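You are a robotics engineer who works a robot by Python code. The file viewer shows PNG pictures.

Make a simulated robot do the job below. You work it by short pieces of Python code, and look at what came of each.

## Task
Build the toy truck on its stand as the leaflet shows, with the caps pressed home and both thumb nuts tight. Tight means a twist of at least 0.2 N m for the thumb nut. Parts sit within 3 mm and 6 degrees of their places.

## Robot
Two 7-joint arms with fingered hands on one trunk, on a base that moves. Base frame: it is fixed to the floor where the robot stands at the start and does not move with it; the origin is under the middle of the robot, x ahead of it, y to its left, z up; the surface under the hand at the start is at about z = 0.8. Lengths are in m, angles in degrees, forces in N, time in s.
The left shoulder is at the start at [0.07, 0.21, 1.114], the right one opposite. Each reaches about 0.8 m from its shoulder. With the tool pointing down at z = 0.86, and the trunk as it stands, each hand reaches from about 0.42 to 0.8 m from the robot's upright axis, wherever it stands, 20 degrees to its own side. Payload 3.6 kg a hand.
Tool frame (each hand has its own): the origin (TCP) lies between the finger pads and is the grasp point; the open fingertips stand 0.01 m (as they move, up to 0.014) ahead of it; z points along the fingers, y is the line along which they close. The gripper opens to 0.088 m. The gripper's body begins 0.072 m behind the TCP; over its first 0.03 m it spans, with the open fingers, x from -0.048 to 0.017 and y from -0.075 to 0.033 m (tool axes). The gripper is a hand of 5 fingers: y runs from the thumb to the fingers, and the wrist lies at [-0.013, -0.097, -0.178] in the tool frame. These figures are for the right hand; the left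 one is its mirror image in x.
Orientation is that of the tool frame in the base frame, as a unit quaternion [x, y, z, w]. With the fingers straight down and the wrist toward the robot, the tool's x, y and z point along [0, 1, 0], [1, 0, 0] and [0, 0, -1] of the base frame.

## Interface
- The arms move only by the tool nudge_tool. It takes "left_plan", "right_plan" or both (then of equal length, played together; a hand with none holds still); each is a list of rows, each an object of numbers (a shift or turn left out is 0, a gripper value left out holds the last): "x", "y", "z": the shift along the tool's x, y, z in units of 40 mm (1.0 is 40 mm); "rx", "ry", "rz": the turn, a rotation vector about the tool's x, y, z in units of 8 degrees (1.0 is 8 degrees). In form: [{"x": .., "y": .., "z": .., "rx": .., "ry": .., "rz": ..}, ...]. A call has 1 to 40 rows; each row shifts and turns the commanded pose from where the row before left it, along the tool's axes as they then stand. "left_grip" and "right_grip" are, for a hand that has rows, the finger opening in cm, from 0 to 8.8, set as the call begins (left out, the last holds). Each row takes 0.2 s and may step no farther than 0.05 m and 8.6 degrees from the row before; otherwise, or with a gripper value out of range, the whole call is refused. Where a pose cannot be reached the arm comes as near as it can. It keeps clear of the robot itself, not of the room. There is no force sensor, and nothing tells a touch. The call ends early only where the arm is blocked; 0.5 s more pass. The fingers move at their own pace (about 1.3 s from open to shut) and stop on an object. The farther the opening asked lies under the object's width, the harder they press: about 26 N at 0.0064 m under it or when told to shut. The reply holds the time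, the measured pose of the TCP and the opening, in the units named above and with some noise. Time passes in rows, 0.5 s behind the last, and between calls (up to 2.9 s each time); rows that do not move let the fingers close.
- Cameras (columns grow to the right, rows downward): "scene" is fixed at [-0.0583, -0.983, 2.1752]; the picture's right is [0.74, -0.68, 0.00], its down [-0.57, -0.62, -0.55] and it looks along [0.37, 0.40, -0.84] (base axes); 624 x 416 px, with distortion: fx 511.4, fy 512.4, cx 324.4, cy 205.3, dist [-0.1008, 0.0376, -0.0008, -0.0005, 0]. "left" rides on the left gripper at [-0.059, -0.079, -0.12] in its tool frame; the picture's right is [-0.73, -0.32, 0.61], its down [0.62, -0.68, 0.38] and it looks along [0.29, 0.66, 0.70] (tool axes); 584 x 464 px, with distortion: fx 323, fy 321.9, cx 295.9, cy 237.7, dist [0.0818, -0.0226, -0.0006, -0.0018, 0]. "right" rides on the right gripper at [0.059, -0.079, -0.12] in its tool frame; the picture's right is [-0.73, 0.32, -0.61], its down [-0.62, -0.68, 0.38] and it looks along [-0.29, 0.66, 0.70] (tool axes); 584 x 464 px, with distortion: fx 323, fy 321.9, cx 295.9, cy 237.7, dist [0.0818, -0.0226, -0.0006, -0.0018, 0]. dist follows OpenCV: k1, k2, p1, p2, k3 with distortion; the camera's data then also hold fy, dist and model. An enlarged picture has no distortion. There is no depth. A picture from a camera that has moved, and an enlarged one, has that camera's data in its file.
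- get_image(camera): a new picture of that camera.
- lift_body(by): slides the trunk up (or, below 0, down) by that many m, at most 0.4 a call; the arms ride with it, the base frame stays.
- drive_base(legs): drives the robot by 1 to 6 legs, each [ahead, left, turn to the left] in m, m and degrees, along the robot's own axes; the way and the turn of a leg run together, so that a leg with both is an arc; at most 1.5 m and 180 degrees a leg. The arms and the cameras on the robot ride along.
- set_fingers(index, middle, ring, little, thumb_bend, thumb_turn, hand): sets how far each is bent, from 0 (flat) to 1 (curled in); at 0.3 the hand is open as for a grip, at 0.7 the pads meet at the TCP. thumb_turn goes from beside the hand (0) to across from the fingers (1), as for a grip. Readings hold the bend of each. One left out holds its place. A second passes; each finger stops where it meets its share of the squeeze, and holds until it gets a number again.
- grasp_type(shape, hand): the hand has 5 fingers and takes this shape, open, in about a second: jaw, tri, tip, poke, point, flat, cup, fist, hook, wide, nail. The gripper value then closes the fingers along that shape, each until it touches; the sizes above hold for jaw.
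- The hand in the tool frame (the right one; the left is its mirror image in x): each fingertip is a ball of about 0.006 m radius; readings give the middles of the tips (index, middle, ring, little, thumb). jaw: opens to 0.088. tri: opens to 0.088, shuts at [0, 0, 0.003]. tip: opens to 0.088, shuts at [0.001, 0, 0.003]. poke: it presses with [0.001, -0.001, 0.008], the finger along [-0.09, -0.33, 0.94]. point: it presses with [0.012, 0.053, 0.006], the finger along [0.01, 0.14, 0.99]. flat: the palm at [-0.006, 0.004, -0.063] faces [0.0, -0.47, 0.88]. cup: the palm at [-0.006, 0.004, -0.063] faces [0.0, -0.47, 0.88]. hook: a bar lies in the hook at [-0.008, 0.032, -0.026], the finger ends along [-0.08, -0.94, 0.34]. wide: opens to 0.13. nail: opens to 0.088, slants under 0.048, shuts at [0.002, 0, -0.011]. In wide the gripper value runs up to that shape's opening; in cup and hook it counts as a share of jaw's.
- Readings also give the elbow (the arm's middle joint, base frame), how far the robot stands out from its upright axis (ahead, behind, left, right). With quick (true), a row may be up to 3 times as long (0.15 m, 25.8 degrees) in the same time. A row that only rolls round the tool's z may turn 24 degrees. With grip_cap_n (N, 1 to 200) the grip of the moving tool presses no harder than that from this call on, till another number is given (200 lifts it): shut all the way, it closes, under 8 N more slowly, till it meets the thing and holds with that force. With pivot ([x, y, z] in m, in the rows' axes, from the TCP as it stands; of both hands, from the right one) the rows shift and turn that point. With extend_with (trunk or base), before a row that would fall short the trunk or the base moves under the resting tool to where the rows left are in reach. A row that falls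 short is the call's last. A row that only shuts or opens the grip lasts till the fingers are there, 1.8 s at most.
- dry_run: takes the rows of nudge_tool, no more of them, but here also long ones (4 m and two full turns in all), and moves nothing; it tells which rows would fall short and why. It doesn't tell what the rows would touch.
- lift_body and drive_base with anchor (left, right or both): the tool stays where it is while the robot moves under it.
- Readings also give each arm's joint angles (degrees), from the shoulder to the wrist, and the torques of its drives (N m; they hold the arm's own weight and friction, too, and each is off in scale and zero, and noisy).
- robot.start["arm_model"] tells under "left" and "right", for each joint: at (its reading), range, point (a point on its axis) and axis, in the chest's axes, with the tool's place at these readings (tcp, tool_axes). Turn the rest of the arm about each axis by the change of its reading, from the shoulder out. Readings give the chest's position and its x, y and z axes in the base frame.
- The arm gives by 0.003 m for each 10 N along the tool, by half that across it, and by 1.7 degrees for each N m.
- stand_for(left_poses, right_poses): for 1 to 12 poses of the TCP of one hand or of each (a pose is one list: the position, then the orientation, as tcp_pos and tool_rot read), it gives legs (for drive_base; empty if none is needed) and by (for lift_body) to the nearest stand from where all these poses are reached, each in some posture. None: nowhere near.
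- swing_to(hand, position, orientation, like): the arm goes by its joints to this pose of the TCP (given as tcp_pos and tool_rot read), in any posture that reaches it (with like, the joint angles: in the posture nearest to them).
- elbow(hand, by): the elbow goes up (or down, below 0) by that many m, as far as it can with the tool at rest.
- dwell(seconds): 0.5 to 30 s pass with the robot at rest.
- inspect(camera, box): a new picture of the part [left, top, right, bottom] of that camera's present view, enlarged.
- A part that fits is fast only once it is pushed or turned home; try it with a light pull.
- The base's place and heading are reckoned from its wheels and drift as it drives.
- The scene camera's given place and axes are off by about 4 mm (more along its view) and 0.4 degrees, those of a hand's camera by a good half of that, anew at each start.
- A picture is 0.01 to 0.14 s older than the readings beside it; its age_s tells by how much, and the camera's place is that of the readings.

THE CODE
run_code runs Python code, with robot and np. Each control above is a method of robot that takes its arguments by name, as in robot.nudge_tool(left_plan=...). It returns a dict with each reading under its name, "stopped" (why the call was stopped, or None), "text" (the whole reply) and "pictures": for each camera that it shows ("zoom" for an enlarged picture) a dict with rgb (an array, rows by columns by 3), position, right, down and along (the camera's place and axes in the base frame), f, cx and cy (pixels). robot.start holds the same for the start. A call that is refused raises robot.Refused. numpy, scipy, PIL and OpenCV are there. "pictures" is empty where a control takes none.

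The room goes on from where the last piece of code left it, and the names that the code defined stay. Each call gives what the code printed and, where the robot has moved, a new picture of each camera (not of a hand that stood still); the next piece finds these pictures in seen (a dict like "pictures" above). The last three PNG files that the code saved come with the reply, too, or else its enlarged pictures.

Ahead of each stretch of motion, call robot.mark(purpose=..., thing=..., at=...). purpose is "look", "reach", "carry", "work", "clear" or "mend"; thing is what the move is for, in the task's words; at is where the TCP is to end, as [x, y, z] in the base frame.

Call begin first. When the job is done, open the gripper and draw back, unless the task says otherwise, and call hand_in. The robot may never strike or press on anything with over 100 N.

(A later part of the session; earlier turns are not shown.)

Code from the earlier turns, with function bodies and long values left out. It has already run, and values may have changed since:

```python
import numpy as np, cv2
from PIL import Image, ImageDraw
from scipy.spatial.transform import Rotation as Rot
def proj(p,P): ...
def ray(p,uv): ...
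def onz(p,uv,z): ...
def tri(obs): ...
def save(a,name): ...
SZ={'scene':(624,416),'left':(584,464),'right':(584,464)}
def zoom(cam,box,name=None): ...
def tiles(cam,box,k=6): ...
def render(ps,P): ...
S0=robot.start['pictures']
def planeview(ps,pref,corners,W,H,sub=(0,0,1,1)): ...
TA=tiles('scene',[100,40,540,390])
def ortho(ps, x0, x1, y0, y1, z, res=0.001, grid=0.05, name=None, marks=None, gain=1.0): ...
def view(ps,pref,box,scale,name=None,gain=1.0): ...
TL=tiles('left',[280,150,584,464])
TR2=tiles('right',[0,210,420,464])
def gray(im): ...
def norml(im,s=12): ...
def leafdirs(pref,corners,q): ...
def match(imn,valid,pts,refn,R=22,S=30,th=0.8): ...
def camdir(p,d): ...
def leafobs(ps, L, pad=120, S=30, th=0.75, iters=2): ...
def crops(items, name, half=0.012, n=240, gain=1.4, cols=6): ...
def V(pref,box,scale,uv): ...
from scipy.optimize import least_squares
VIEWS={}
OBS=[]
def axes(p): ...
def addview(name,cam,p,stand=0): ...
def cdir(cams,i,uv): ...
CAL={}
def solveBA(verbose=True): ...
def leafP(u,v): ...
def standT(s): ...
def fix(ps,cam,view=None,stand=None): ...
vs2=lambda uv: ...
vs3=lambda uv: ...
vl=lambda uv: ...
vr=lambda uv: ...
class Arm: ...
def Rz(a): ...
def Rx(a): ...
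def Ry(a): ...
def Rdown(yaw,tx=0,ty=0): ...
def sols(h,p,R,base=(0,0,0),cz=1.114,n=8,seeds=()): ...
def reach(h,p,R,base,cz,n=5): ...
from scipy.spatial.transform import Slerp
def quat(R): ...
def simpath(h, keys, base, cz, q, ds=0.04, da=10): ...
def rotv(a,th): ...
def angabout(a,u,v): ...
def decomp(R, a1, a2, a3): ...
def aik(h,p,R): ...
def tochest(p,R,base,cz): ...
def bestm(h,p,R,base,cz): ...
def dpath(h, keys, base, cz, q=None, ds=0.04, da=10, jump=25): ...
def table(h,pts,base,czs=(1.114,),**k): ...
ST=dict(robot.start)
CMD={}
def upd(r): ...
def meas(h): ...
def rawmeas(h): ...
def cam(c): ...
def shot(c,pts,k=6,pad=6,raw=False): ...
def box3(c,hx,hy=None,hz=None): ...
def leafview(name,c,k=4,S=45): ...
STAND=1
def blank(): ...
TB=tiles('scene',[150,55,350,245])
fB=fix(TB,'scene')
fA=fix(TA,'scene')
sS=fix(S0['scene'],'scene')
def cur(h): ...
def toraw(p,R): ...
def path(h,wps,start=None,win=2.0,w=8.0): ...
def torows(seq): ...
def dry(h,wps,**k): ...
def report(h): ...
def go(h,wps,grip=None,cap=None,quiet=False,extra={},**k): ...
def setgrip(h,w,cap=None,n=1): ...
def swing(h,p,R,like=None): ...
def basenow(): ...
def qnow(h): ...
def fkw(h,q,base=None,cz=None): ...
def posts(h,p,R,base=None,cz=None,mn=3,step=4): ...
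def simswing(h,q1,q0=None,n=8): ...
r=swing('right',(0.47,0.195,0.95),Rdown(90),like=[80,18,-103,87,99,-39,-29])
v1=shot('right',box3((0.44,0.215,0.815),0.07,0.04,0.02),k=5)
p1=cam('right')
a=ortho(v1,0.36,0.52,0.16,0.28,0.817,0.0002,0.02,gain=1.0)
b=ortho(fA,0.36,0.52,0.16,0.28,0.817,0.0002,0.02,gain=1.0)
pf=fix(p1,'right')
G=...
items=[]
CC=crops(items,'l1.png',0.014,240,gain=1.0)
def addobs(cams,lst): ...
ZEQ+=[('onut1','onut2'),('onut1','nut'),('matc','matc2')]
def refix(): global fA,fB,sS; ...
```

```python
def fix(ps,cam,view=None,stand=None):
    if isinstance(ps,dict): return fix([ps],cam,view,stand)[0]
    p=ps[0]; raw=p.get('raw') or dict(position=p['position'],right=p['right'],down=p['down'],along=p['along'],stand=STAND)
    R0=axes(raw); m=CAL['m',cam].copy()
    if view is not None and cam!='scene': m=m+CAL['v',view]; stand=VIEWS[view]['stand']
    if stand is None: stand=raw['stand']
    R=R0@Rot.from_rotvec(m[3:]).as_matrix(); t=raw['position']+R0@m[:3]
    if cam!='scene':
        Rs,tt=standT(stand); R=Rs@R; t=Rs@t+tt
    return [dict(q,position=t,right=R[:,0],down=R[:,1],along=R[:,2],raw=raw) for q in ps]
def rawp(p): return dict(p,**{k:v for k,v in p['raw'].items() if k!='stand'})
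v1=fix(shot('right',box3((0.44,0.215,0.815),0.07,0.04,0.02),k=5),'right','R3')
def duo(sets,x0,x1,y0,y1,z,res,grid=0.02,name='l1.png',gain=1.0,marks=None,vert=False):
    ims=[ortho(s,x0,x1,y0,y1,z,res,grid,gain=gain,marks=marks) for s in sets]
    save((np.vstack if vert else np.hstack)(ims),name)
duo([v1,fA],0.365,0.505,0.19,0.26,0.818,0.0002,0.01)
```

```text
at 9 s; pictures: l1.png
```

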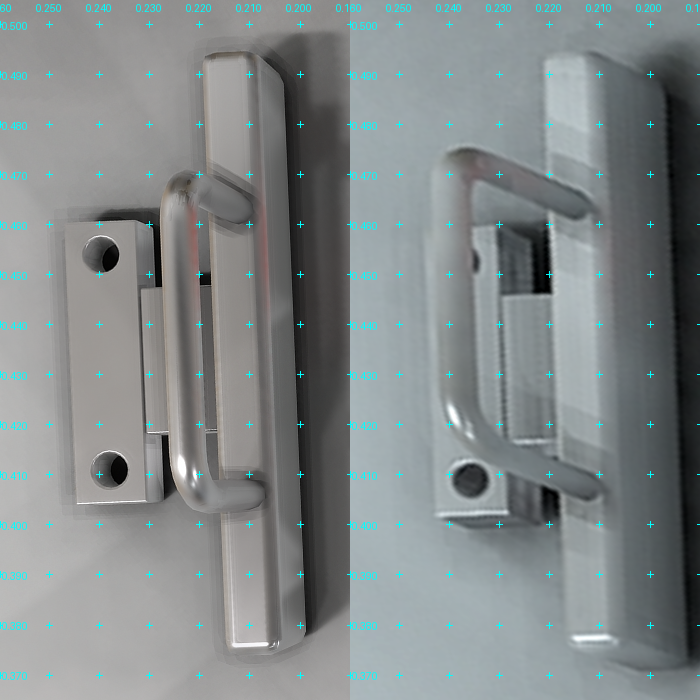

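```python
yaw=92.2; u=np.array([np.cos(np.radians(2.2)),np.sin(np.radians(2.2)),0]); g=np.array([0.4345,0.2108,0])+0.044*u
robot.mark(purpose='reach',thing='front bumper',at=[float(g[0]),float(g[1]),0.817])
r=go('right',[((g[0],g[1],0.87),Rdown(yaw),0.025),((g[0],g[1],0.84),Rdown(yaw),0.012)],grip=0.026)
print(ST['right_fingertips'],ST['right_bend'])
def tipsw(h):
    p,R=meas(h); return np.array(ST[h+'_fingertips'])@R.T+p
def overlay(c,pts,box=None,name='l1.png',rad=0.006,k=3,gain=1.0,extra=()):
    pts=np.array(pts); pf=fix(cam(c),c); W,H=SZ[c]
    if box is None:
        uv=proj(pf,pts); m=(uv.min(0)+uv.max(0))/2; box=[m[0]-W/k/2,m[1]-H/k/2,m[0]+W/k/2,m[1]+H/k/2]
    box=np.clip(box,0,[W,H,W,H]); p=fix(zoom(c,box),c); im=p['rgb']
    if gain!=1: im=(255*(im/255.)**(1/gain)).astype(np.uint8)
    I=Image.fromarray(im); d=ImageDraw.Draw(I)
    for P in pts:
        (a,b)=proj(p,P); rr=rad*p['f']/((P-p['position'])@p['along']); d.ellipse([a-rr,b-rr,a+rr,b+rr],outline=(0,255,255))
    for P in extra:
        (a,b)=proj(p,P); d.line([a-4,b,a+4,b],fill=(255,0,255)); d.line([a,b-4,a,b+4],fill=(255,0,255))
    if name: I.save(name)
    return np.array(I),p
_=overlay('right',tipsw('right')[[0,1,4]],k=2.2,extra=[(g[0],g[1],0.820),(0.4111,0.2409,0.8124)])
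```

```text
right t 11.1 at [0.4784 0.2137 0.8399] err mm [-0.1  1.2 -0.1] deg [-0.12  0.11 -0.08] grip 0.0272 q [64.0, 9.0, -99.2, 66.1, 98.5, -38.4, -46.6] cz 1.2749
[[0.0067, 0.0186, 0.0025], [-0.0073, 0.0187, 0.0035], [-0.0206, -0.0059, -0.0464], [-0.0308, -0.0074, -0.0512], [-0.0002, -0.0192, 0.0028]] [0.58, 0.59, 0.95, 0.96, 0.57, 1.0]
at 11 s; pictures: scene, right, l1.png
```

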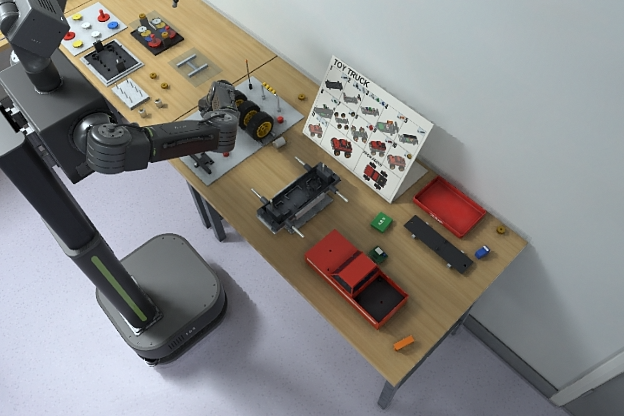

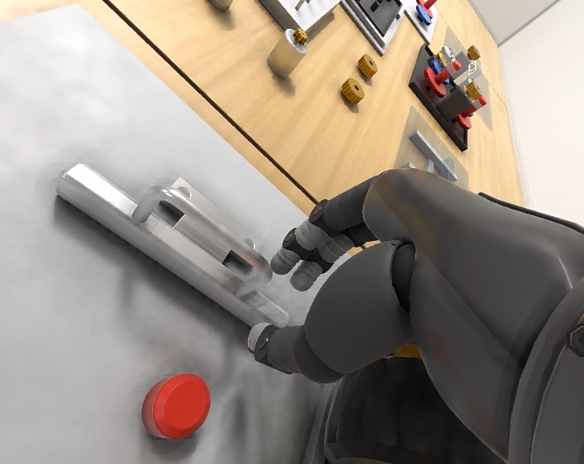

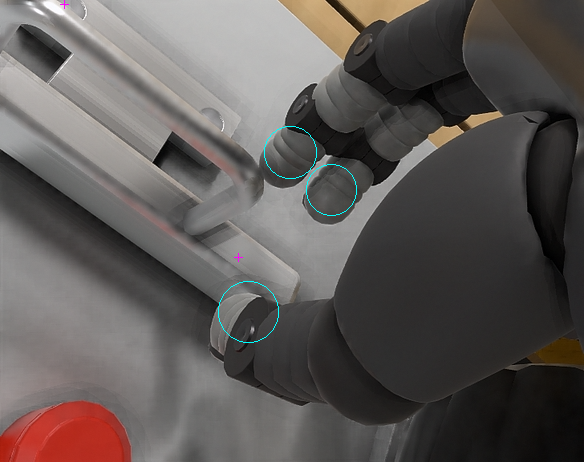

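```python
r=go('right',[((g[0],g[1]-0.0004,0.8165),Rdown(yaw),0.008)])
r=setgrip('right',0.0)
robot.mark(purpose='carry',thing='front bumper',at=[0.328,-0.312,0.881])
r=go('right',[((g[0],g[1],0.835),Rdown(yaw),0.008),((g[0]-0.005,g[1]-0.005,0.90),Rdown(yaw),0.025)])
_=overlay('right',tipsw('right')[[0,1,4]],box=[20,150,350,412])
r=dry('right',[((0.44,0.12,0.97),Rdown(75)),((0.33,-0.25,0.97),Rdown(10)),((0.328,-0.312,0.92),Rdown(1)),((0.328,-0.312,0.881),Rdown(1))])
```

```text
right t 12.4 at [0.4795 0.2117 0.8163] err mm [ 1.  -0.4 -0.2] deg [-0.12  0.11 -0.08] grip 0.0273 q [60.7, 7.3, -97.9, 60.9, 99.3, -38.3, -51.5] cz 1.2749
right t 13.9 at [0.4797 0.2116 0.8163] err mm [ 1.2 -0.5 -0.2] deg [-0.12  0.11 -0.08] grip 0.0064 q [60.7, 7.3, -98.0, 60.9, 99.3, -38.3, -51.4] cz 1.2749
  tips [[0.0099, 0.0058, 0.0027], [-0.0084, 0.0073, 0.0021], [-0.0216, -0.0055, -0.0482], [-0.0299, -0.0068, -0.0538], [-0.0003, -0.0117, 0.0023]] bend [0.69, 0.7, 0.97, 0.97, 0.64, 1.0]
right t 15.8 at [0.4741 0.2081 0.8997] err mm [ 0.6  0.6 -0.3] deg [-0.11 -0.   -0.08] grip 0.0034 q [71.3, 14.0, -99.4, 78.3, 96.1, -40.7, -36.4] cz 1.2722
dry 18 rows: every row is in reach
right fingertips at the last pose, as now bent (base frame): [[0.333, -0.307, 0.877], [0.333, -0.321, 0.878], [0.321, -0.335, 0.936], [0.321, -0.345, 0.94], [0.315, -0.314, 0.879]]
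at 16 s; pictures: scene, right, l1.png
```

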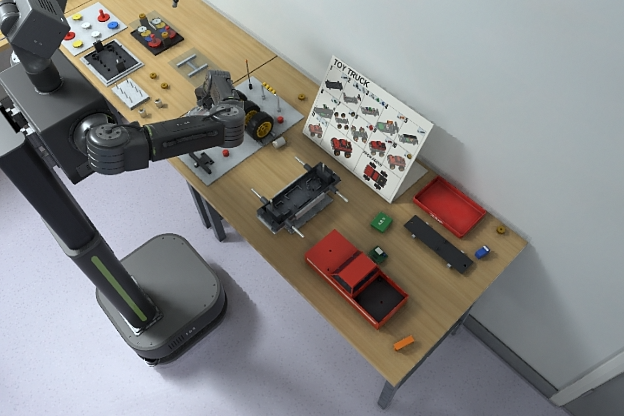

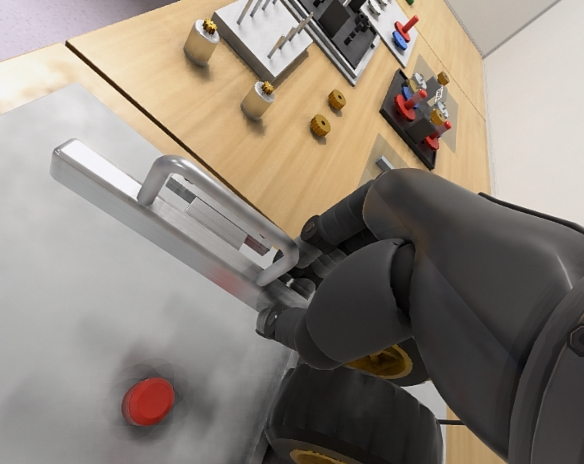

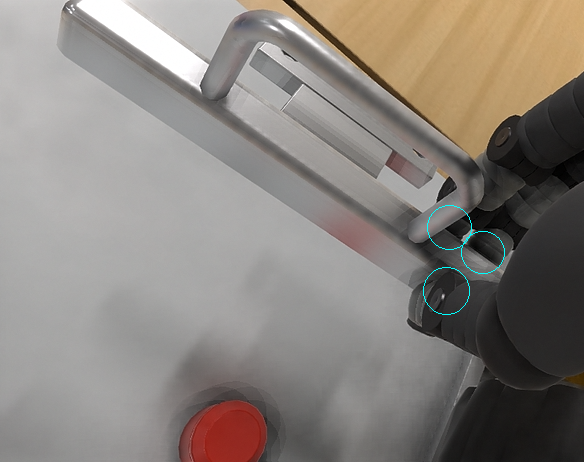

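```python
print(ST['right_fingertips'],ST['right_bend'])
def boxE(x0,x1,y0,y1,z0,z1):
    E=[]
    for y in(y0,y1):
        for z in(z0,z1): E.append(np.array([[x0,y,z],[x1,y,z]]))
    for x in(x0,x1):
        for z in(z0,z1): E.append(np.array([[x,y0,z],[x,y1,z]]))
        for y in(y0,y1): E.append(np.array([[x,y,z0],[x,y,z1]]))
    return E
def circ(c,r,ax=2,n=32):
    t=np.linspace(0,2*np.pi,n+1); P=np.zeros((n+1,3)); P[:,(ax+1)%3]=r*np.cos(t); P[:,(ax+2)%3]=r*np.sin(t); return [P+c]
def xf(E,p,R): return [e@R.T+p for e in E]
def vcam(p,c,half,n,up=None,m=None):
    m=n if m is None else m
    a=np.asarray(c,float)-p['position']; D=np.linalg.norm(a); a/=D
    r=p['right'] if up is None else np.cross(a,up); r=r-a*(a@r); r/=np.linalg.norm(r); d=np.cross(a,r)
    return dict(position=p['position'],right=r,down=d,along=a,f=n/2/half*D,cx=n/2,cy=m/2,par=p,off=np.zeros(2),n=n,m=m)
def look(ps,c,half,n=700,m=None,up=(0,0,1),wires=(),gain=1.0,name=None,pts=()):
    vc=vcam(ps[0],c,half,n,None if up is None else np.array(up,float),m)
    u,v=np.meshgrid(np.arange(n),np.arange(vc['m']))
    im=render(ps,vc['position']+ray(vc,np.stack([u,v],-1)))
    if gain!=1: im=(255*(im/255.)**(1/gain)).astype(np.uint8)
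    im=np.ascontiguousarray(im); vc['rgb']=im.copy()
    for E,col in zip(wires,[(0,255,255),(255,0,255),(0,255,0),(255,255,0)]):
        for e in E: cv2.polylines(im,[np.round(proj(vc,e)*16).astype(np.int32)],False,col,1,cv2.LINE_AA,4)
    for P in pts:
        a,b=np.round(proj(vc,P)).astype(int); cv2.drawMarker(im,(int(a),int(b)),(255,0,255),cv2.MARKER_CROSS,9,1)
    vc['im']=im
    if name: save(im,name)
    return vc
def stack(vcs,name='l1.png',vert=False):
    o=0
    for vc in vcs:
        vc['off']=np.array([0,o] if vert else [o,0]); o+=vc['m'] if vert else vc['n']
    save((np.vstack if vert else np.hstack)([vc['im'] for vc in vcs]),name); return vcs
FB=boxE(-.06,.06,-.005,.005,0,.016)+boxE(-.029,.029,.024,.038,0,.0085)+boxE(-.015,.015,.005,.024,0,.006)+circ((.022,.031,.0085),.0036)+circ((-.022,.031,.0085),.0036)+circ((.0285,0,.016),.003)+circ((-.0285,0,.016),.003)
fb0=(np.array([0.4345,0.2108,0.8039]),Rz(2.2))
def camtool(p,h):
    # tool pose implied by the picture's own (corrected) camera pose
    Rm,tm=MOUNT[h]; Rc=axes(p); R=Rc@Rm.T; return p['position']-R@tm,R
MOUNT={}
def mount(h):
    p=fix(cam(h),h); pt,Rt=meas(h); return Rt.T@axes(p),Rt.T@(p['position']-pt)
MOUNT['right']=mount('right'); print(MOUNT['right'][1], rawmeas('right')[1].T@(cam('right')['position']-rawmeas('right')[0]))
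pg=np.array([g[0],g[1]-0.0004,0.8165]); Rg=Rdown(yaw)
held=(Rg.T@(fb0[0]-pg),Rg.T@fb0[1])
def heldw(h,held):
    p,R=meas(h); return p+R@held[0],R@held[1]
hp,hR=heldw('right',held)
v2=shot('right',box3(hp+hR@[0,0.01,0.015],0.065,0.03,0.025),k=5)
CC=stack([look(v1,fb0[0]+[0,0.015,0.015],0.07,1200,560,wires=[xf(FB,*fb0)]),look(v2,hp+hR@[-0.003,0.012,0.015],0.075,1200,620,wires=[xf(FB,hp,hR)])],vert=True)
```

```text
[[0.0057, 0.0068, 0.0037], [-0.0065, 0.0069, 0.0032], [-0.0204, -0.0053, -0.0543], [-0.0311, -0.0045, -0.0589], [-0.0003, -0.0106, 0.002]] [0.69, 0.7, 1.0, 1.0, 0.64, 1.0]
[ 0.0588 -0.0817 -0.1192] [ 0.0602 -0.0819 -0.1194]
at 16 s; pictures: l1.png
```

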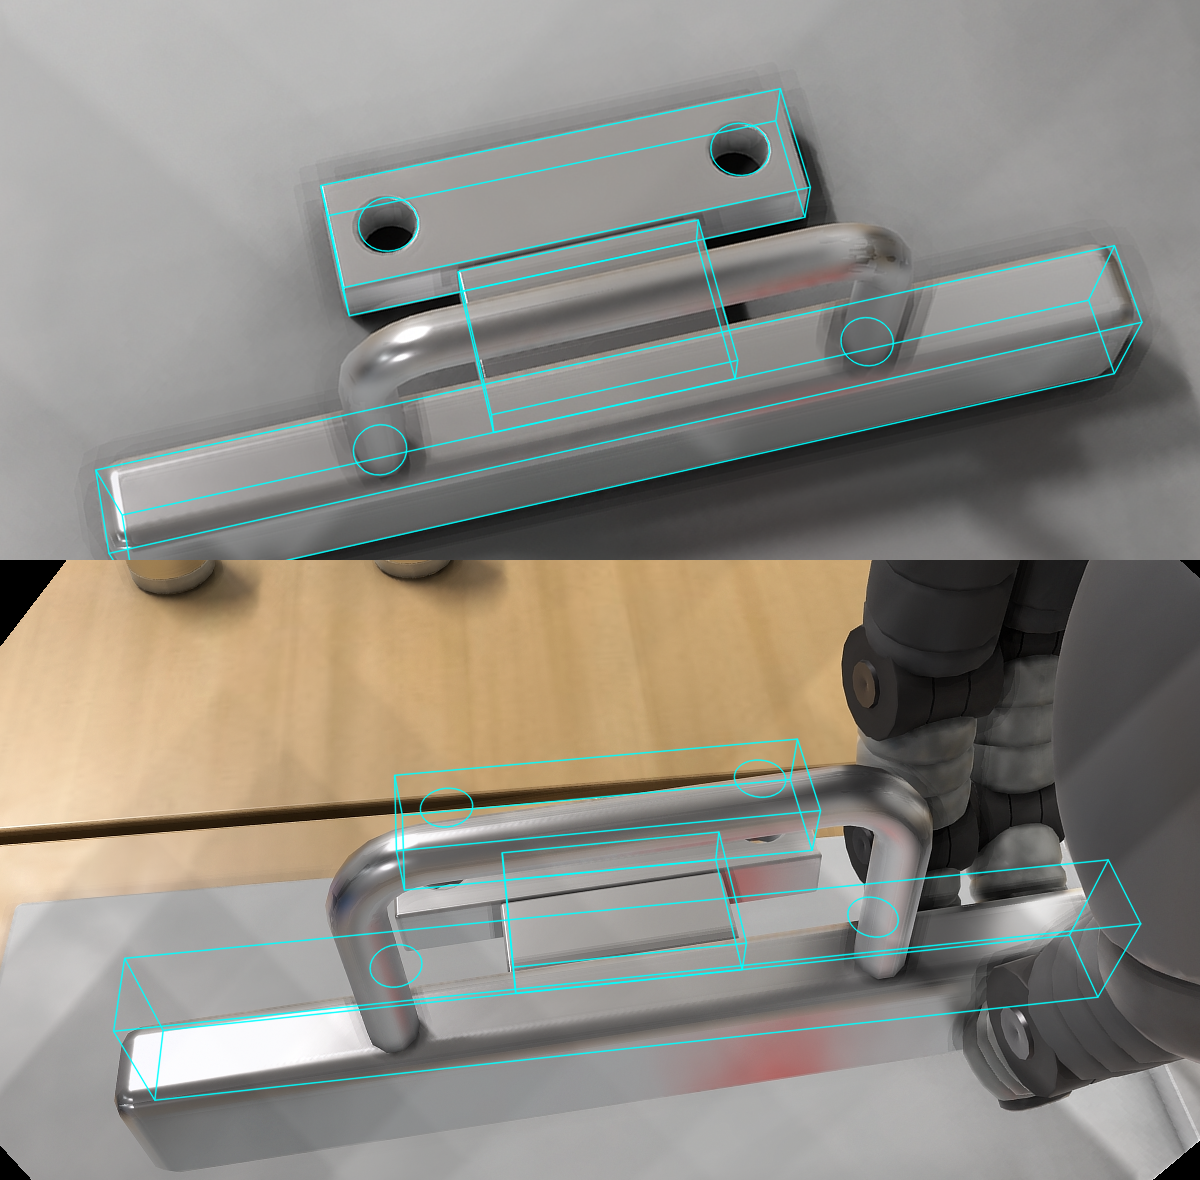

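```python
def snap(vc,uv,nrm,S=4,Lh=5):
    g=cv2.GaussianBlur(vc['rgb'].astype(np.float32),(0,0),0.8); nrm=np.array(nrm,float); nrm/=np.linalg.norm(nrm); t=np.array([-nrm[1],nrm[0]])
    s=np.arange(-S-1,S+1.01,0.25); l=np.arange(-Lh,Lh+1)
    P=(uv+s[:,None,None]*nrm+l[None,:,None]*t).astype(np.float32)
    pr_=cv2.remap(g,P[...,0],P[...,1],cv2.INTER_LINEAR).mean(1)
    d=np.linalg.norm(pr_[8:]-pr_[:-8],axis=-1); k=d.argmax()
    return uv+s[k+4]*nrm,d[k]
def fitpose(cons,p0,R0,prior=None,sig=0.00015,verbose=True,sp=0.02,sr=0.3,piv=(0,0,0)):
    # cons: (vc,uv,P) point ; (vc,uv,(A,B),r) silhouette/edge of a line with radius r
    rays=[(c[0]['position'],ray(c[0],np.array(c[1],float)-c[0].get('off',0))) for c in cons]; piv=np.array(piv,float)
    def pose(x):
        R=Rot.from_rotvec(x[3:]).as_matrix()@R0; return p0+R0@piv+x[:3]-R@piv,R
    def res(x,det=False):
        p,R=pose(x); out=[]
        for c,(o,d) in zip(cons,rays):
            if len(c)==3: out.append(np.cross(p+R@np.array(c[2])-o,d))
            else:
                A,B=(p+R@np.array(q) for q in c[2]); n=np.cross(B-A,d); n/=np.linalg.norm(n); s=(o-A)@n
                out.append([abs(s)-c[3] if c[3] else s])
        if det: return [round(float(np.linalg.norm(o))*1e3,2) for o in out]
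        return np.r_[np.concatenate(out)/sig,x[:3]/sp,x[3:]/sr,prior(p,R) if prior else []]
    s=least_squares(res,np.zeros(6),x_scale=[1e-3]*3+[1e-2]*3,loss='soft_l1',f_scale=2.0)
    sd=np.sqrt(np.diag(np.linalg.inv(s.jac.T@s.jac)))
    if verbose: print('fit dp',np.round(s.x[:3]*1e3,2),'+-',np.round(sd[:3]*1e3,2),'drot',np.round(np.degrees(s.x[3:]),2),'+-',np.round(np.degrees(sd[3:]),2),'res',res(s.x,True))
    return pose(s.x)
vc=CC[1]
cons=[(vc,(397,915),(-.029,.024,.0085)),(vc,(821,853),(.029,.024,.0085)),(vc,(818,892),(.029,.024,0)),(vc,(502,905),(-.015,.024,.006)),(vc,(722,872),(.015,.024,.006))]
def edge(vc,uvs,nrm,seg,r,S=4):
    return [(vc,snap(vc,np.array(uv,float)-vc['off'],nrm,S)[0]+vc['off'],seg,r) for uv in uvs]
cons+=edge(vc,[(220,1165),(500,1122),(900,1059)],(0.15,1),((-.05,-.003,.002),(.05,-.003,.002)),0.002)
cons+=edge(vc,[(180,1023),(330,1000),(1000,902)],(0.15,1),((-.05,.003,.014),(.05,.003,.014)),0.002)
cons+=edge(vc,[(345,975),(362,1022)],(1,-0.3),((-.0285,0,.016),(-.0285,0,.03)),0.003)+edge(vc,[(402,975)],(1,-0.3),((-.0285,0,.016),(-.0285,0,.03)),0.003)
cons+=edge(vc,[(924,880),(908,955)],(1,0.2),((.0285,0,.016),(.0285,0,.03)),0.003)
fp,fR_=fitpose(cons,hp,hR,piv=(0.044,0,0.01))
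CC2=stack([look(v2,hp+hR@[-0.003,0.012,0.015],0.075,1200,620,wires=[xf(FB,fp,fR_)])])
```

```text
fit dp [-0.25 -5.78  2.55] +- [0.07 0.2  0.42] drot [-5.58 -2.81  1.63] +- [0.52 0.24 0.2 ] res [0.52, 0.65, 0.18, 0.76, 0.73, 0.33, 0.55, 0.96, 0.17, 0.35, 0.32, 0.09, 0.04, 0.16, 0.2, 0.19]
at 16 s; pictures: l1.png
```

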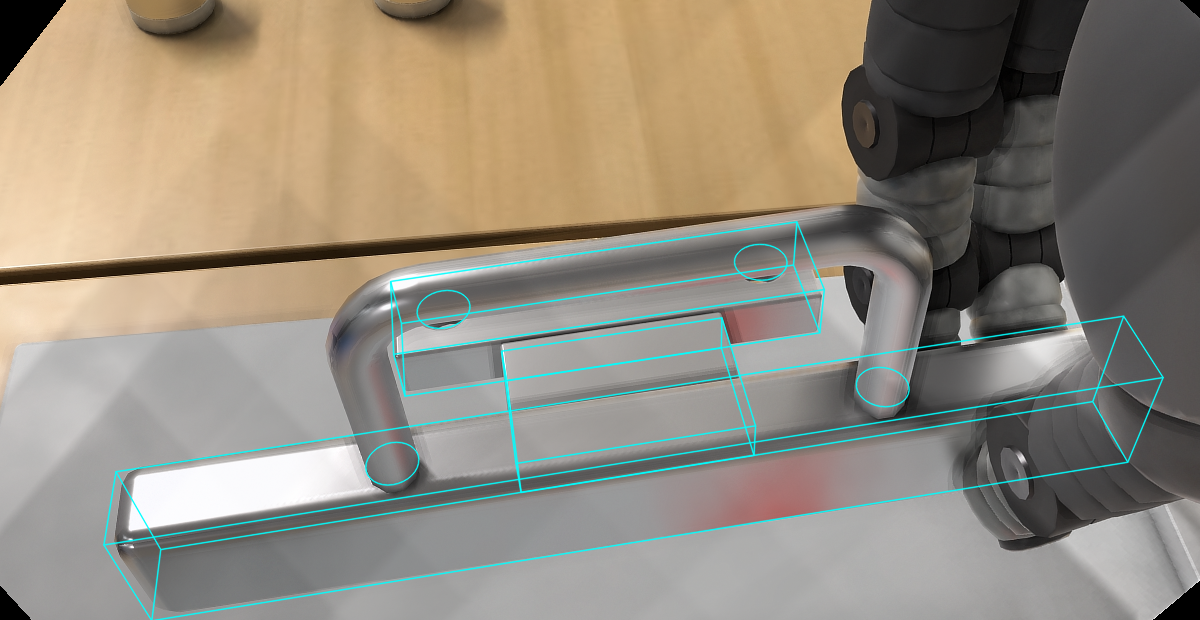

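```python
fR=fix([dict(q,raw=dict(position=q['position'],right=q['right'],down=q['down'],along=q['along'],stand=0)) for q in TR2],'right','R0')
fL=fix([dict(q,raw=dict(position=q['position'],right=q['right'],down=q['down'],along=q['along'],stand=0)) for q in TL],'left','L0')
# chassis frame: origin under its middle, x toward the rear (base +x), z absolute
CH=[np.array([0.4828,-0.2663,0.0]),Rz(1.1)]
def ch(x,y,z): return CH[0]+CH[1]@np.array([x,y,z])
def pin(x,y,z0,z1,r): return circ((x,y,z0),r)+circ((x,y,z1),r*0.7)
def chmodel():
    E=boxE(-.135,.135,-.045,.045,.852,.868)
    for sx in(-1,1):
        for sy in(-1,1):
            E+=pin(sx*.126,sy*.022,.868,.877,.0027)
            E+=circ((sx*.092,sy*.072,.862),.0095,1)+circ((sx*.092,sy*.12,.862),.004,1)
        E+=boxE(sx*.098,sx*.112,-.027,.027,.856,.892)
    E+=pin(.105,0,.892,.9225,.003)+pin(-.105,0,.892,.952,.003)
    return E
W_=xf(chmodel(),*CH)
stack([look(fR,ch(.1,0,.87),0.13,1300,480,up=(1,0,0),wires=[W_]),look(fB,ch(0,0,.87),0.17,1300,760,up=(0,1,0),wires=[W_],gain=1.5)],vert=True)
def plan2(wl,wr,**k):
    sl=path('left',wl,**k); sr=path('right',wr,**k); n=max(len(sl),len(sr))
    def rs(s):
        if len(s)==n: return s
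        t=np.linspace(0,len(s)-1,n); P=np.array([a for a,b in s]); R=Slerp(np.arange(len(s)),Rot.from_matrix([b for a,b in s]))(t).as_matrix()
        return [(np.array([np.interp(x,np.arange(len(s)),P[:,j]) for j in range(3)]),r) for x,r in zip(t,R)]
    return rs(sl),rs(sr)
def go2(wl,wr,lg=None,rg=None,cap=None,dryrun=False,**k):
    sl,sr=plan2(wl,wr,**k); a=dict(left_plan=torows(sl),right_plan=torows(sr))
    if dryrun: r=robot.dry_run(**a); print(len(sl)-1,r['text'][:600]); return
    if lg is not None: a['left_grip']=lg*100
    if rg is not None: a['right_grip']=rg*100
    if cap is not None: a['grip_cap_n']=cap
    r=upd(robot.nudge_tool(**a)); CMD['left']=sl[-1]; CMD['right']=sr[-1]; report('left'); report('right')
    if r['stopped']:
        for h in CMD: CMD[h]=rawmeas(h)
        raise RuntimeError('stopped')
    return r
wl=[((0.54,0.17,1.22),Rdown(-75))]
wr=[((0.44,0.12,0.97),Rdown(75)),((0.325,-0.24,0.965),Rdown(10)),((0.322,-0.311,0.915),Rdown(1),0.025)]
go2(wl,wr,dryrun=True)
```

```text
18 every row is in reach
left fingertips at the last pose, as now bent (base frame): [[0.546, 0.118, 1.219], [0.56, 0.12, 1.218], [0.573, 0.124, 1.221], [0.585, 0.129, 1.237], [0.525, 0.215, 1.22]]
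right fingertips at the last pose, as now bent (base frame): [[0.327, -0.306, 0.911], [0.327, -0.32, 0.912], [0.315, -0.334, 0.97], [0.315, -0.344, 0.974], [0.309, -0.313, 0.913]]
at 16 s; pictures: scene, l1.png
```

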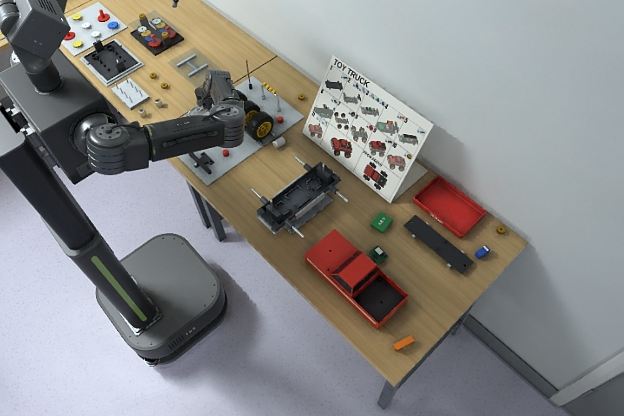

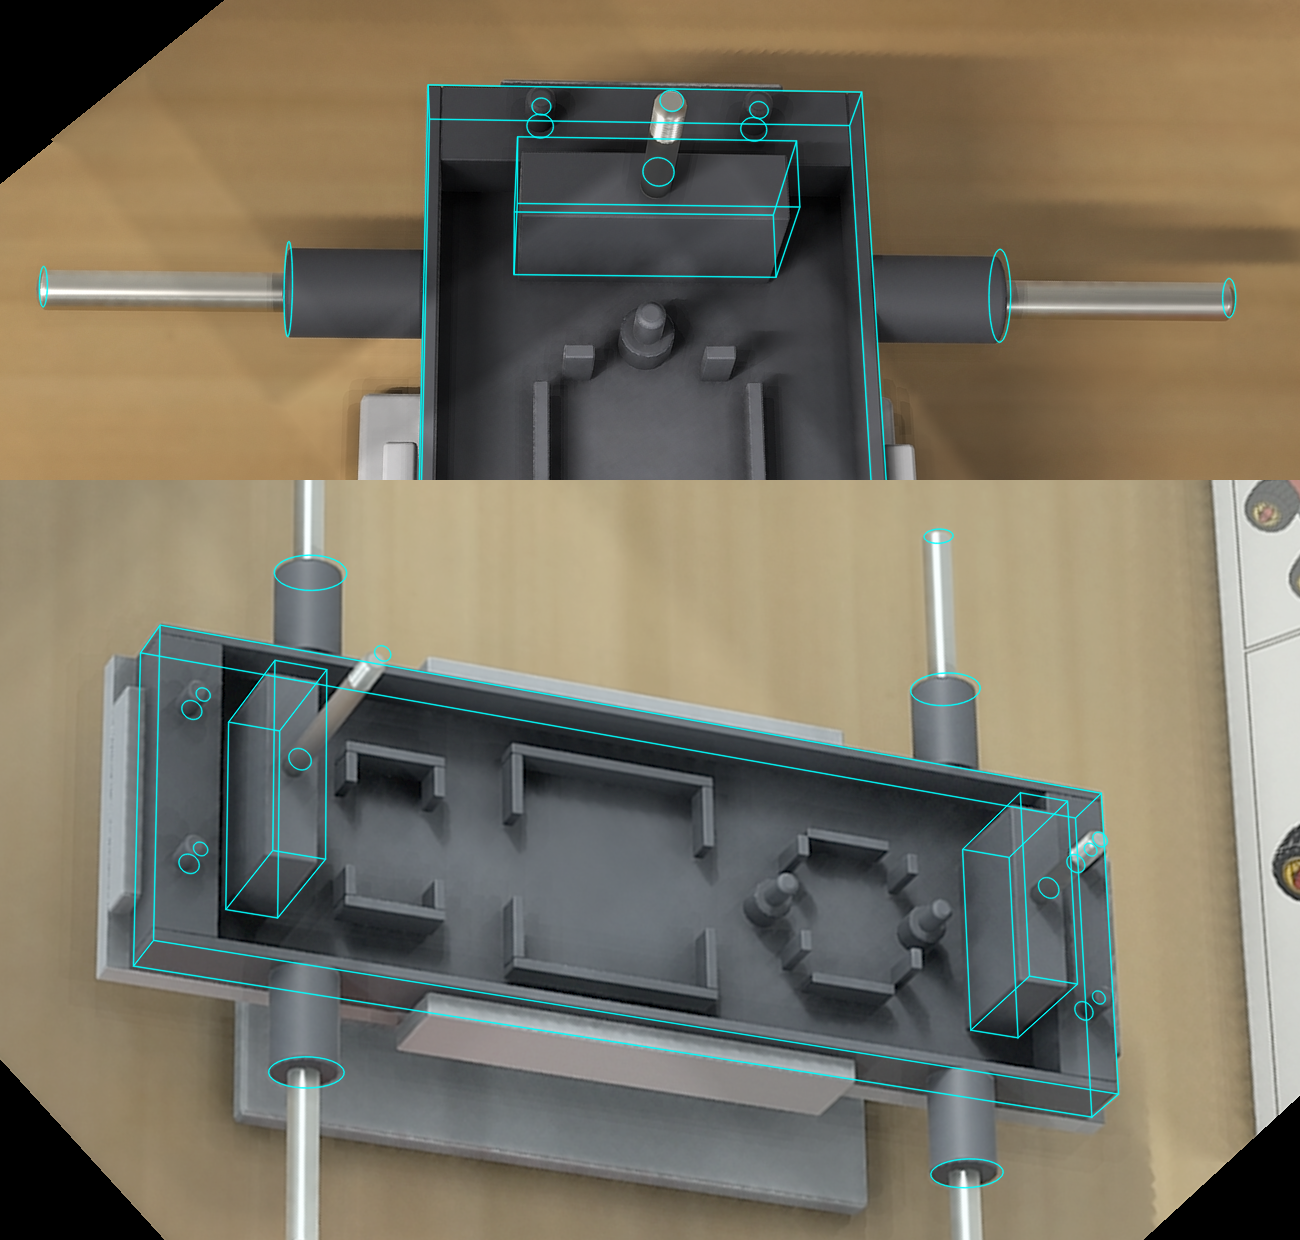

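```python
pt,Rt=meas('right'); held=(Rt.T@(fp-pt),Rt.T@fR_)
LOG=[]
def logcam(h):
    p=cam(h); pc,Rc=CMD[h]; pm,Rm=rawmeas(h)
    LOG.append((h,Rc.T@(p['position']-pc),Rc.T@(pm-pc),np.degrees(Rot.from_matrix(Rc.T@Rm).as_rotvec()),Rc.T@axes(p),Rm.T@axes(p)))
    print('cam in cmd',LOG[-1][1],'tcp in cmd',LOG[-1][2])
logcam('right')
r=go2(wl,wr); logcam('right')
hp,hR=heldw('right',held)
vR=shot('right',np.vstack([box3(hp+hR@[0,0.01,0.015],0.03,0.065,0.025),box3(ch(-.11,0,.87),.03,.05,.01)]),k=5)
vL=shot('left',np.vstack([box3(hp+hR@[0,0.01,0.015],0.03,0.065,0.025),box3(ch(0,0,.87),.14,.05,.01)]),k=6)
addview('R4','right',cam('right'),STAND); leafview('L3','left')
def chmodel():
    E=boxE(-.135,.135,-.045,.045,.852,.868)
    for sx in(-1,1):
        for sy in(-1,1):
            E+=pin(sx*.127,sy*.022,.868,.878,.003)
            E+=circ((sx*.092,sy*.072,.862),.009,1)+circ((sx*.092,sy*.12,.862),.004,1)
        E+=boxE(sx*.098,sx*.112,-.027,.027,.856,.886)
    E+=pin(.105,0,.886,.9225,.003)+pin(-.105,0,.886,.952,.003)
    return E
W_=xf(chmodel(),*CH)
CC=stack([look(vR,hp+hR@[0,0.02,0.0],0.075,900,900,wires=[xf(FB,hp,hR),W_]),look(vL,hp+hR@[0,0.02,0.0],0.055,660,900,wires=[xf(FB,hp,hR),W_])])
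```

```text
cam in cmd [ 0.0597 -0.081  -0.1193] tcp in cmd [-0.0006  0.0006  0.0003]
left t 20.6 at [0.5398 0.168  1.2199] err mm [-0.2 -2.  -0.1] deg [ 0.26 -0.2   0.12] grip 0.088 q [104.4, 34.4, -88.0, 87.1, 114.9, -65.9, -22.7] cz 1.2725
right t 20.6 at [ 0.3221 -0.3124  0.9146] err mm [ 0.1 -1.4 -0.4] deg [ 0.32  0.   -0.02] grip 0.0037 q [72.7, 107.0, -115.9, 124.2, 29.8, -22.3, 54.2] cz 1.2725
cam in cmd [ 0.0576 -0.0803 -0.1206] tcp in cmd [-0.0014  0.0001  0.0004]
L3 144 leaflet points
at 21 s; pictures: scene, right, left, l1.png
```

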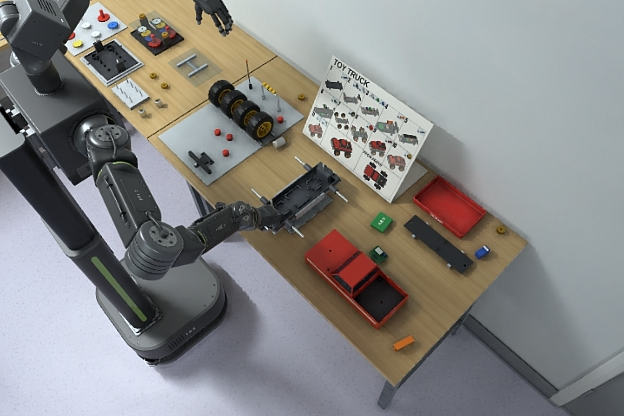

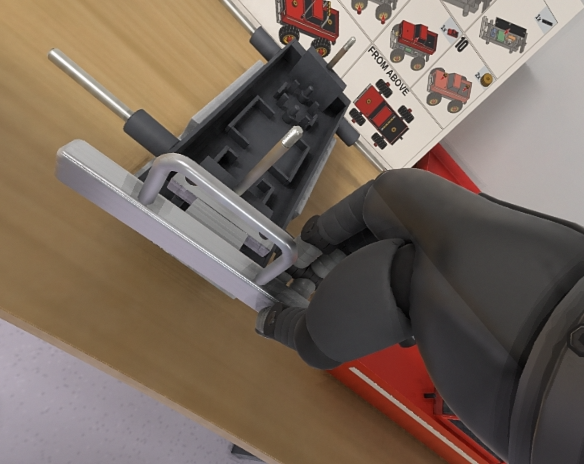

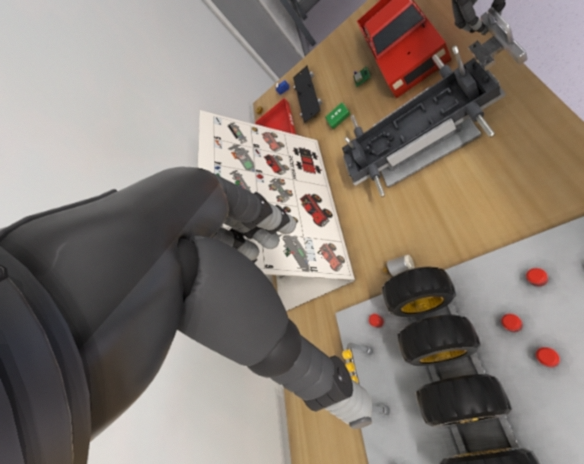

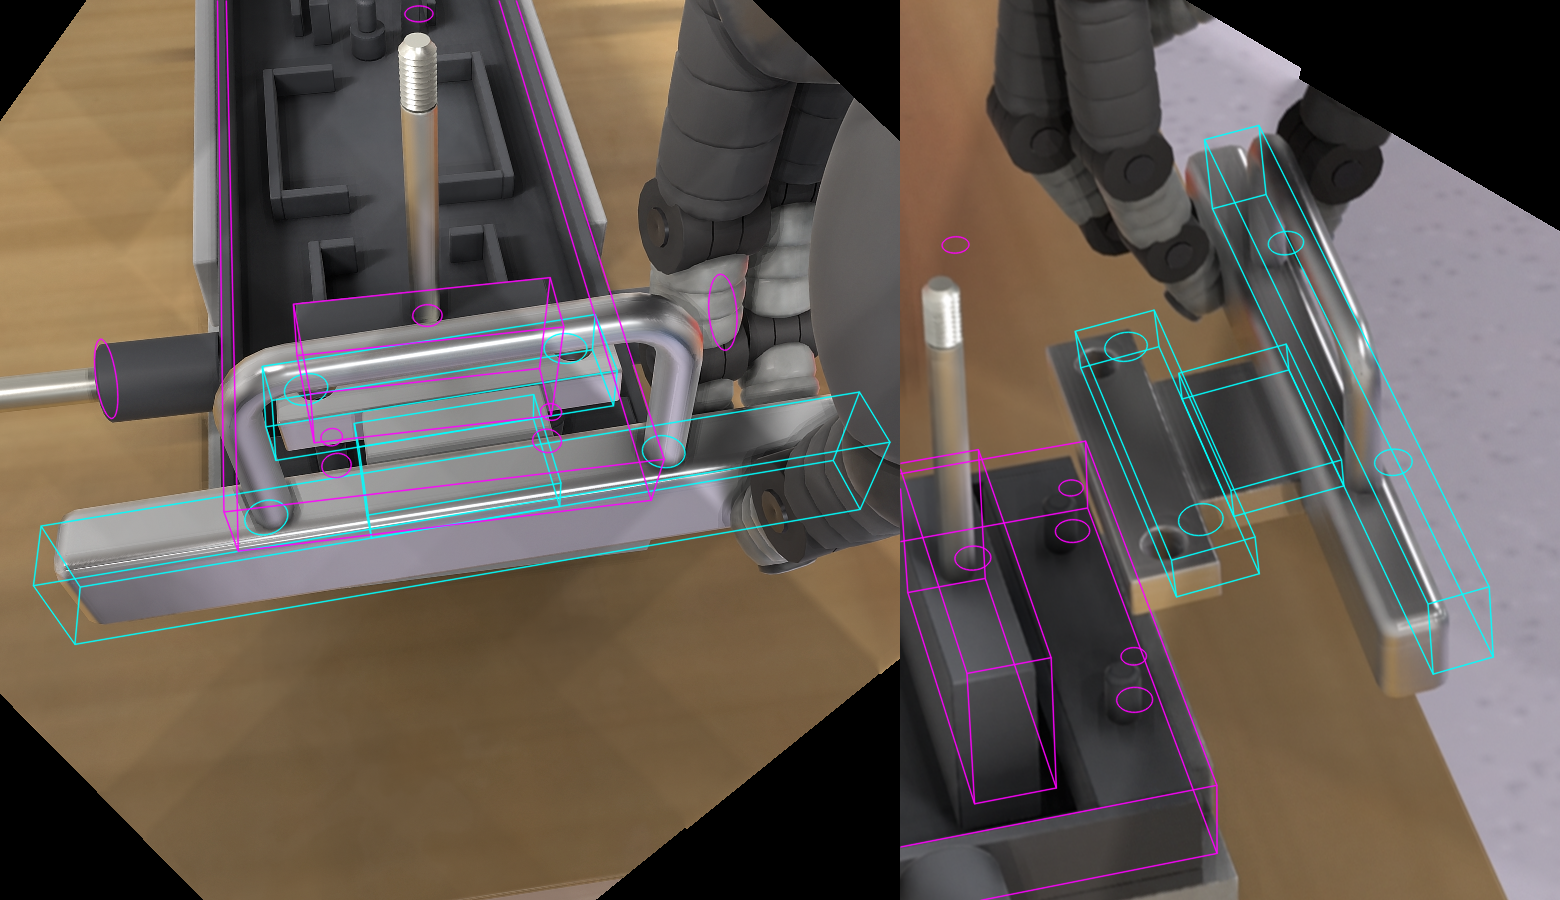

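```python
leafview('R4','right')
vR=vR+shot('right',box3(ch(.06,0,.88),.07,.04,.04),k=6)
G={'fstud':ch(-.105,0,.947),'rstud':CAL['p','rstud'],'batc':CAL['p','batc'],'srvc':CAL['p','srvc'],'cp1':ch(.0845,0,.870),'cp2':ch(.039,0,.870),'fpL':ch(-.127,.022,.878),'fpR':ch(-.127,-.022,.878)}
items=[(k+' '+n,T,P) for n,T in(('R4',vR),('L3',vL),('S',fB),('R0',fR)) for k,P in G.items()]
CC=crops(items,'l1.png',0.007,200,gain=1.7,cols=8)
```

```text
R4 113 leaflet points
at 21 s; pictures: l1.png
```

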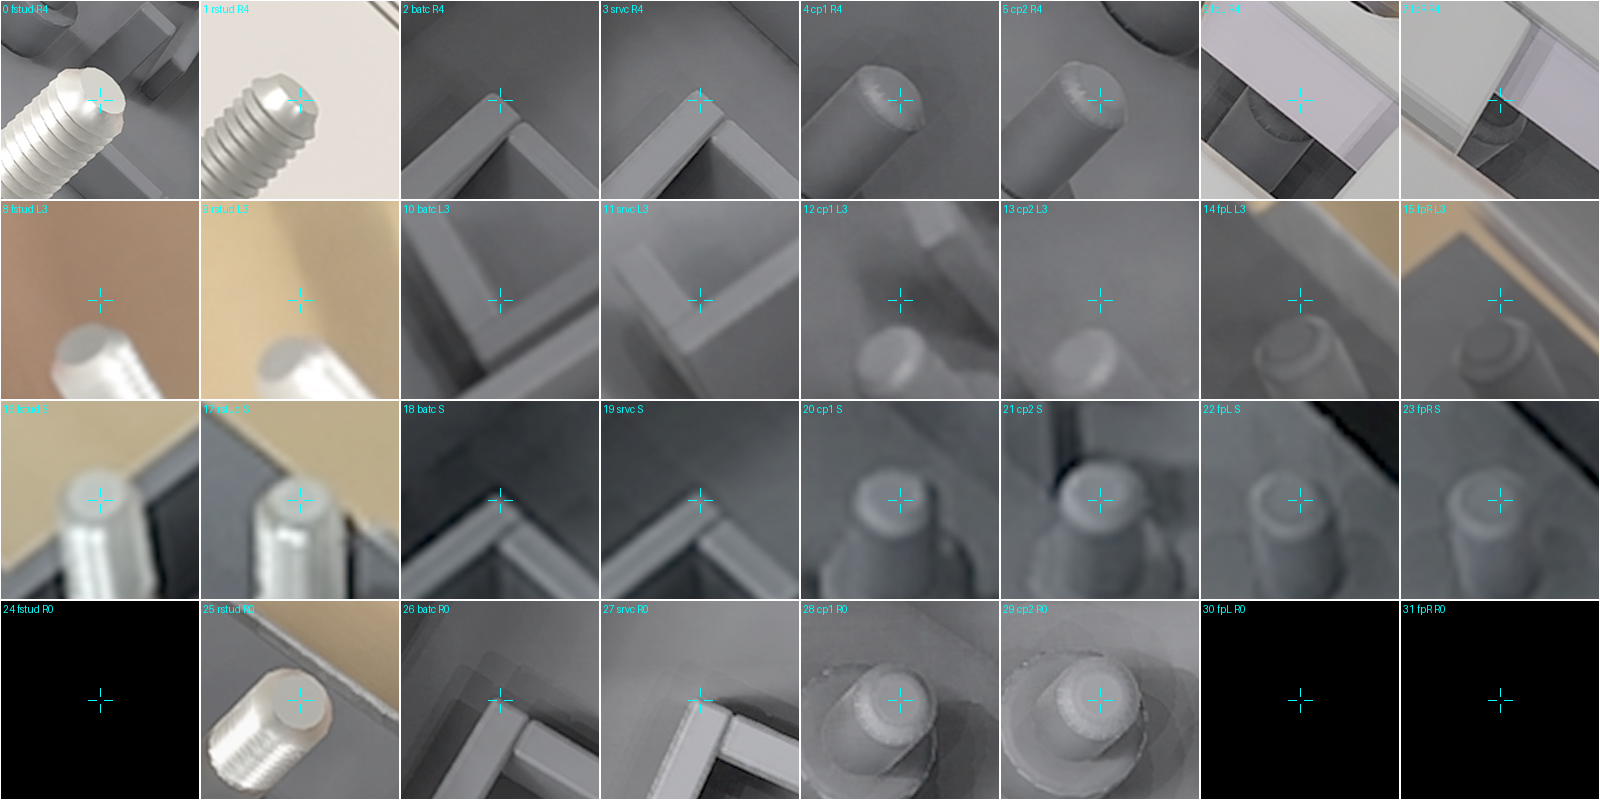

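```python
addobs(CC,[(0,'R4','fstud',(103,90)),(1,'R4','rstud',(298,92)),(2,'R4','batc',(492,91)),(3,'R4','srvc',(698,88)),(4,'R4','cp1',(897,89)),(5,'R4','cp2',(1099,86)),
(8,'L3','fstud',(85,346)),(9,'L3','rstud',(288,358)),(10,'L3','batc',(487,362)),(11,'L3','srvc',(688,353)),(12,'L3','cp1',(889,349)),(13,'L3','cp2',(1084,350)),(14,'L3','fpL',(1291,339)),(15,'L3','fpR',(1488,342)),
(16,'S','fstud',(97,493)),(20,'S','cp1',(892,494)),(21,'S','cp2',(1101,488)),(22,'S','fpL',(1288,496)),(23,'S','fpR',(1487,494)),(28,'R0','cp1',(900,696)),(29,'R0','cp2',(1104,688))])
ZEQ+=[('cp1','cp2'),('fpL','fpR'),('batc','srvc')]; ZEQ.pop()
solveBA(2); refix()
vR=fix(vR,'right','R4'); vL=fix(vL,'left','L3'); fR=fix(fR,'right','R0'); fL=fix(fL,'left','L0')
CC=stack([look(vR,hp+hR@[0,0.012,0.012],0.07,1100,600),look(vL,hp+hR@[0,0.017,0.005],0.033,500,600,gain=1.4)])
```

```text
cost 100.33367727131032
m scene [-2.01  0.6  -3.65 -0.25 -0.18  0.37] [1.94 1.64 2.19 0.05 0.06 0.08]
m left [ 0.31 -0.16 -1.38 -0.04  0.02 -0.02] [0.92 0.85 1.14 0.08 0.07 0.07]
m right [ 0.83  0.79  1.75 -0.18  0.05 -0.17] [0.88 0.74 1.1  0.07 0.06 0.07]
v L0 [ 0.26  0.74  0.43 -0.09 -0.04  0.03] 
v R0 [-0.08  0.34  0.22 -0.01  0.04  0.01] 
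v R1 [ 0.32 -0.29  0.24 -0.02  0.04  0.05] 
v L1 [-0.08 -0.17 -0.17  0.    0.01 -0.06] 
v R2 [-0.48 -0.1  -0.34 -0.03 -0.06 -0.03] 
v L2 [ 0. -0.  0. -0. -0.  0.] 
v R3 [ 0.5   0.25 -0.34  0.03 -0.01 -0.05] 
v R4 [-0.13 -0.06  0.29  0.02  0.    0.01] 
v L3 [-0.13 -0.59 -0.31  0.09  0.04  0.03] 
s 1 [2.63 1.78 0.09] [0.65 0.64 0.05]
p batc [ 0.5054 -0.2337  0.8597] [0.7 0.7 1.5]
p bh1 [ 0.5239 -0.5437  0.8075] [1.  0.9 1.7]
p cap1 [0.4689 0.1587 0.8223] [0.7 0.7 1.6]
p cap2 [0.4856 0.1106 0.8223] [0.7 0.7 1.6]
p cp1 [ 0.5677 -0.2649  0.8702] [0.7 0.7 1.5]
p cp2 [ 0.5228 -0.2657  0.8702] [0.7 0.7 1.5]
p deckc [ 0.6689 -0.7792  0.8126] [1.3 1.2 1.7]
p deckh [ 0.6973 -0.7677  0.8125] [1.3 1.2 1.7]
p fbh [0.4125 0.2407 0.8118] [0.8 1.  1.8]
p fpL [ 0.3557 -0.2467  0.8784] [0.7 0.7 1.5]
p fpR [ 0.3566 -0.2906  0.8784] [0.7 0.7 1.5]
p fstud [ 0.3787 -0.2685  0.947 ] [0.7 0.7 1.5]
p matc [0.7423 0.3078 0.8034] [1.1 1.1 1.6]
p matc2 [0.3044 0.3003 0.8033] [0.9 1.  1.6]
p nut [0.8027 0.0881 0.8123] [1.  0.9 1.7]
p onut1 [0.4601 0.499  0.8123] [1.1 1.4 1.7]
p onut2 [0.4588 0.5791 0.8122] [1.2 1.6 1.7]
p rstud [ 0.5884 -0.2646  0.922 ] [0.7 0.7 1.5]
p srvc [ 0.4285 -0.2441  0.8618] [0.7 0.7 1.5]
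{('S', 'cap2'): np.float64(0.38), ('L3', 'cp1'): np.float64(0.33), ('L3', 'cp2'): np.float64(0.48), ('R0', 'cp1'): np.float64(0.37), ('R0', 'cp2'): np.float64(0.47), ('S', 'leaf'): np.float64(0.05), ('L0', 'leaf'): np.float64(0.05), ('R0', 'leaf'): np.float64(0.06), ('R1', 'leaf'): np.float64(0.04), ('L1', 'leaf'): np.float64(0.09), ('R2', 'leaf'): np.float64(0.04), ('L3', 'leaf'): np.float64(0.15), ('R4', 'leaf'): np.float64(0.05)}
at 21 s; pictures: l1.png
```

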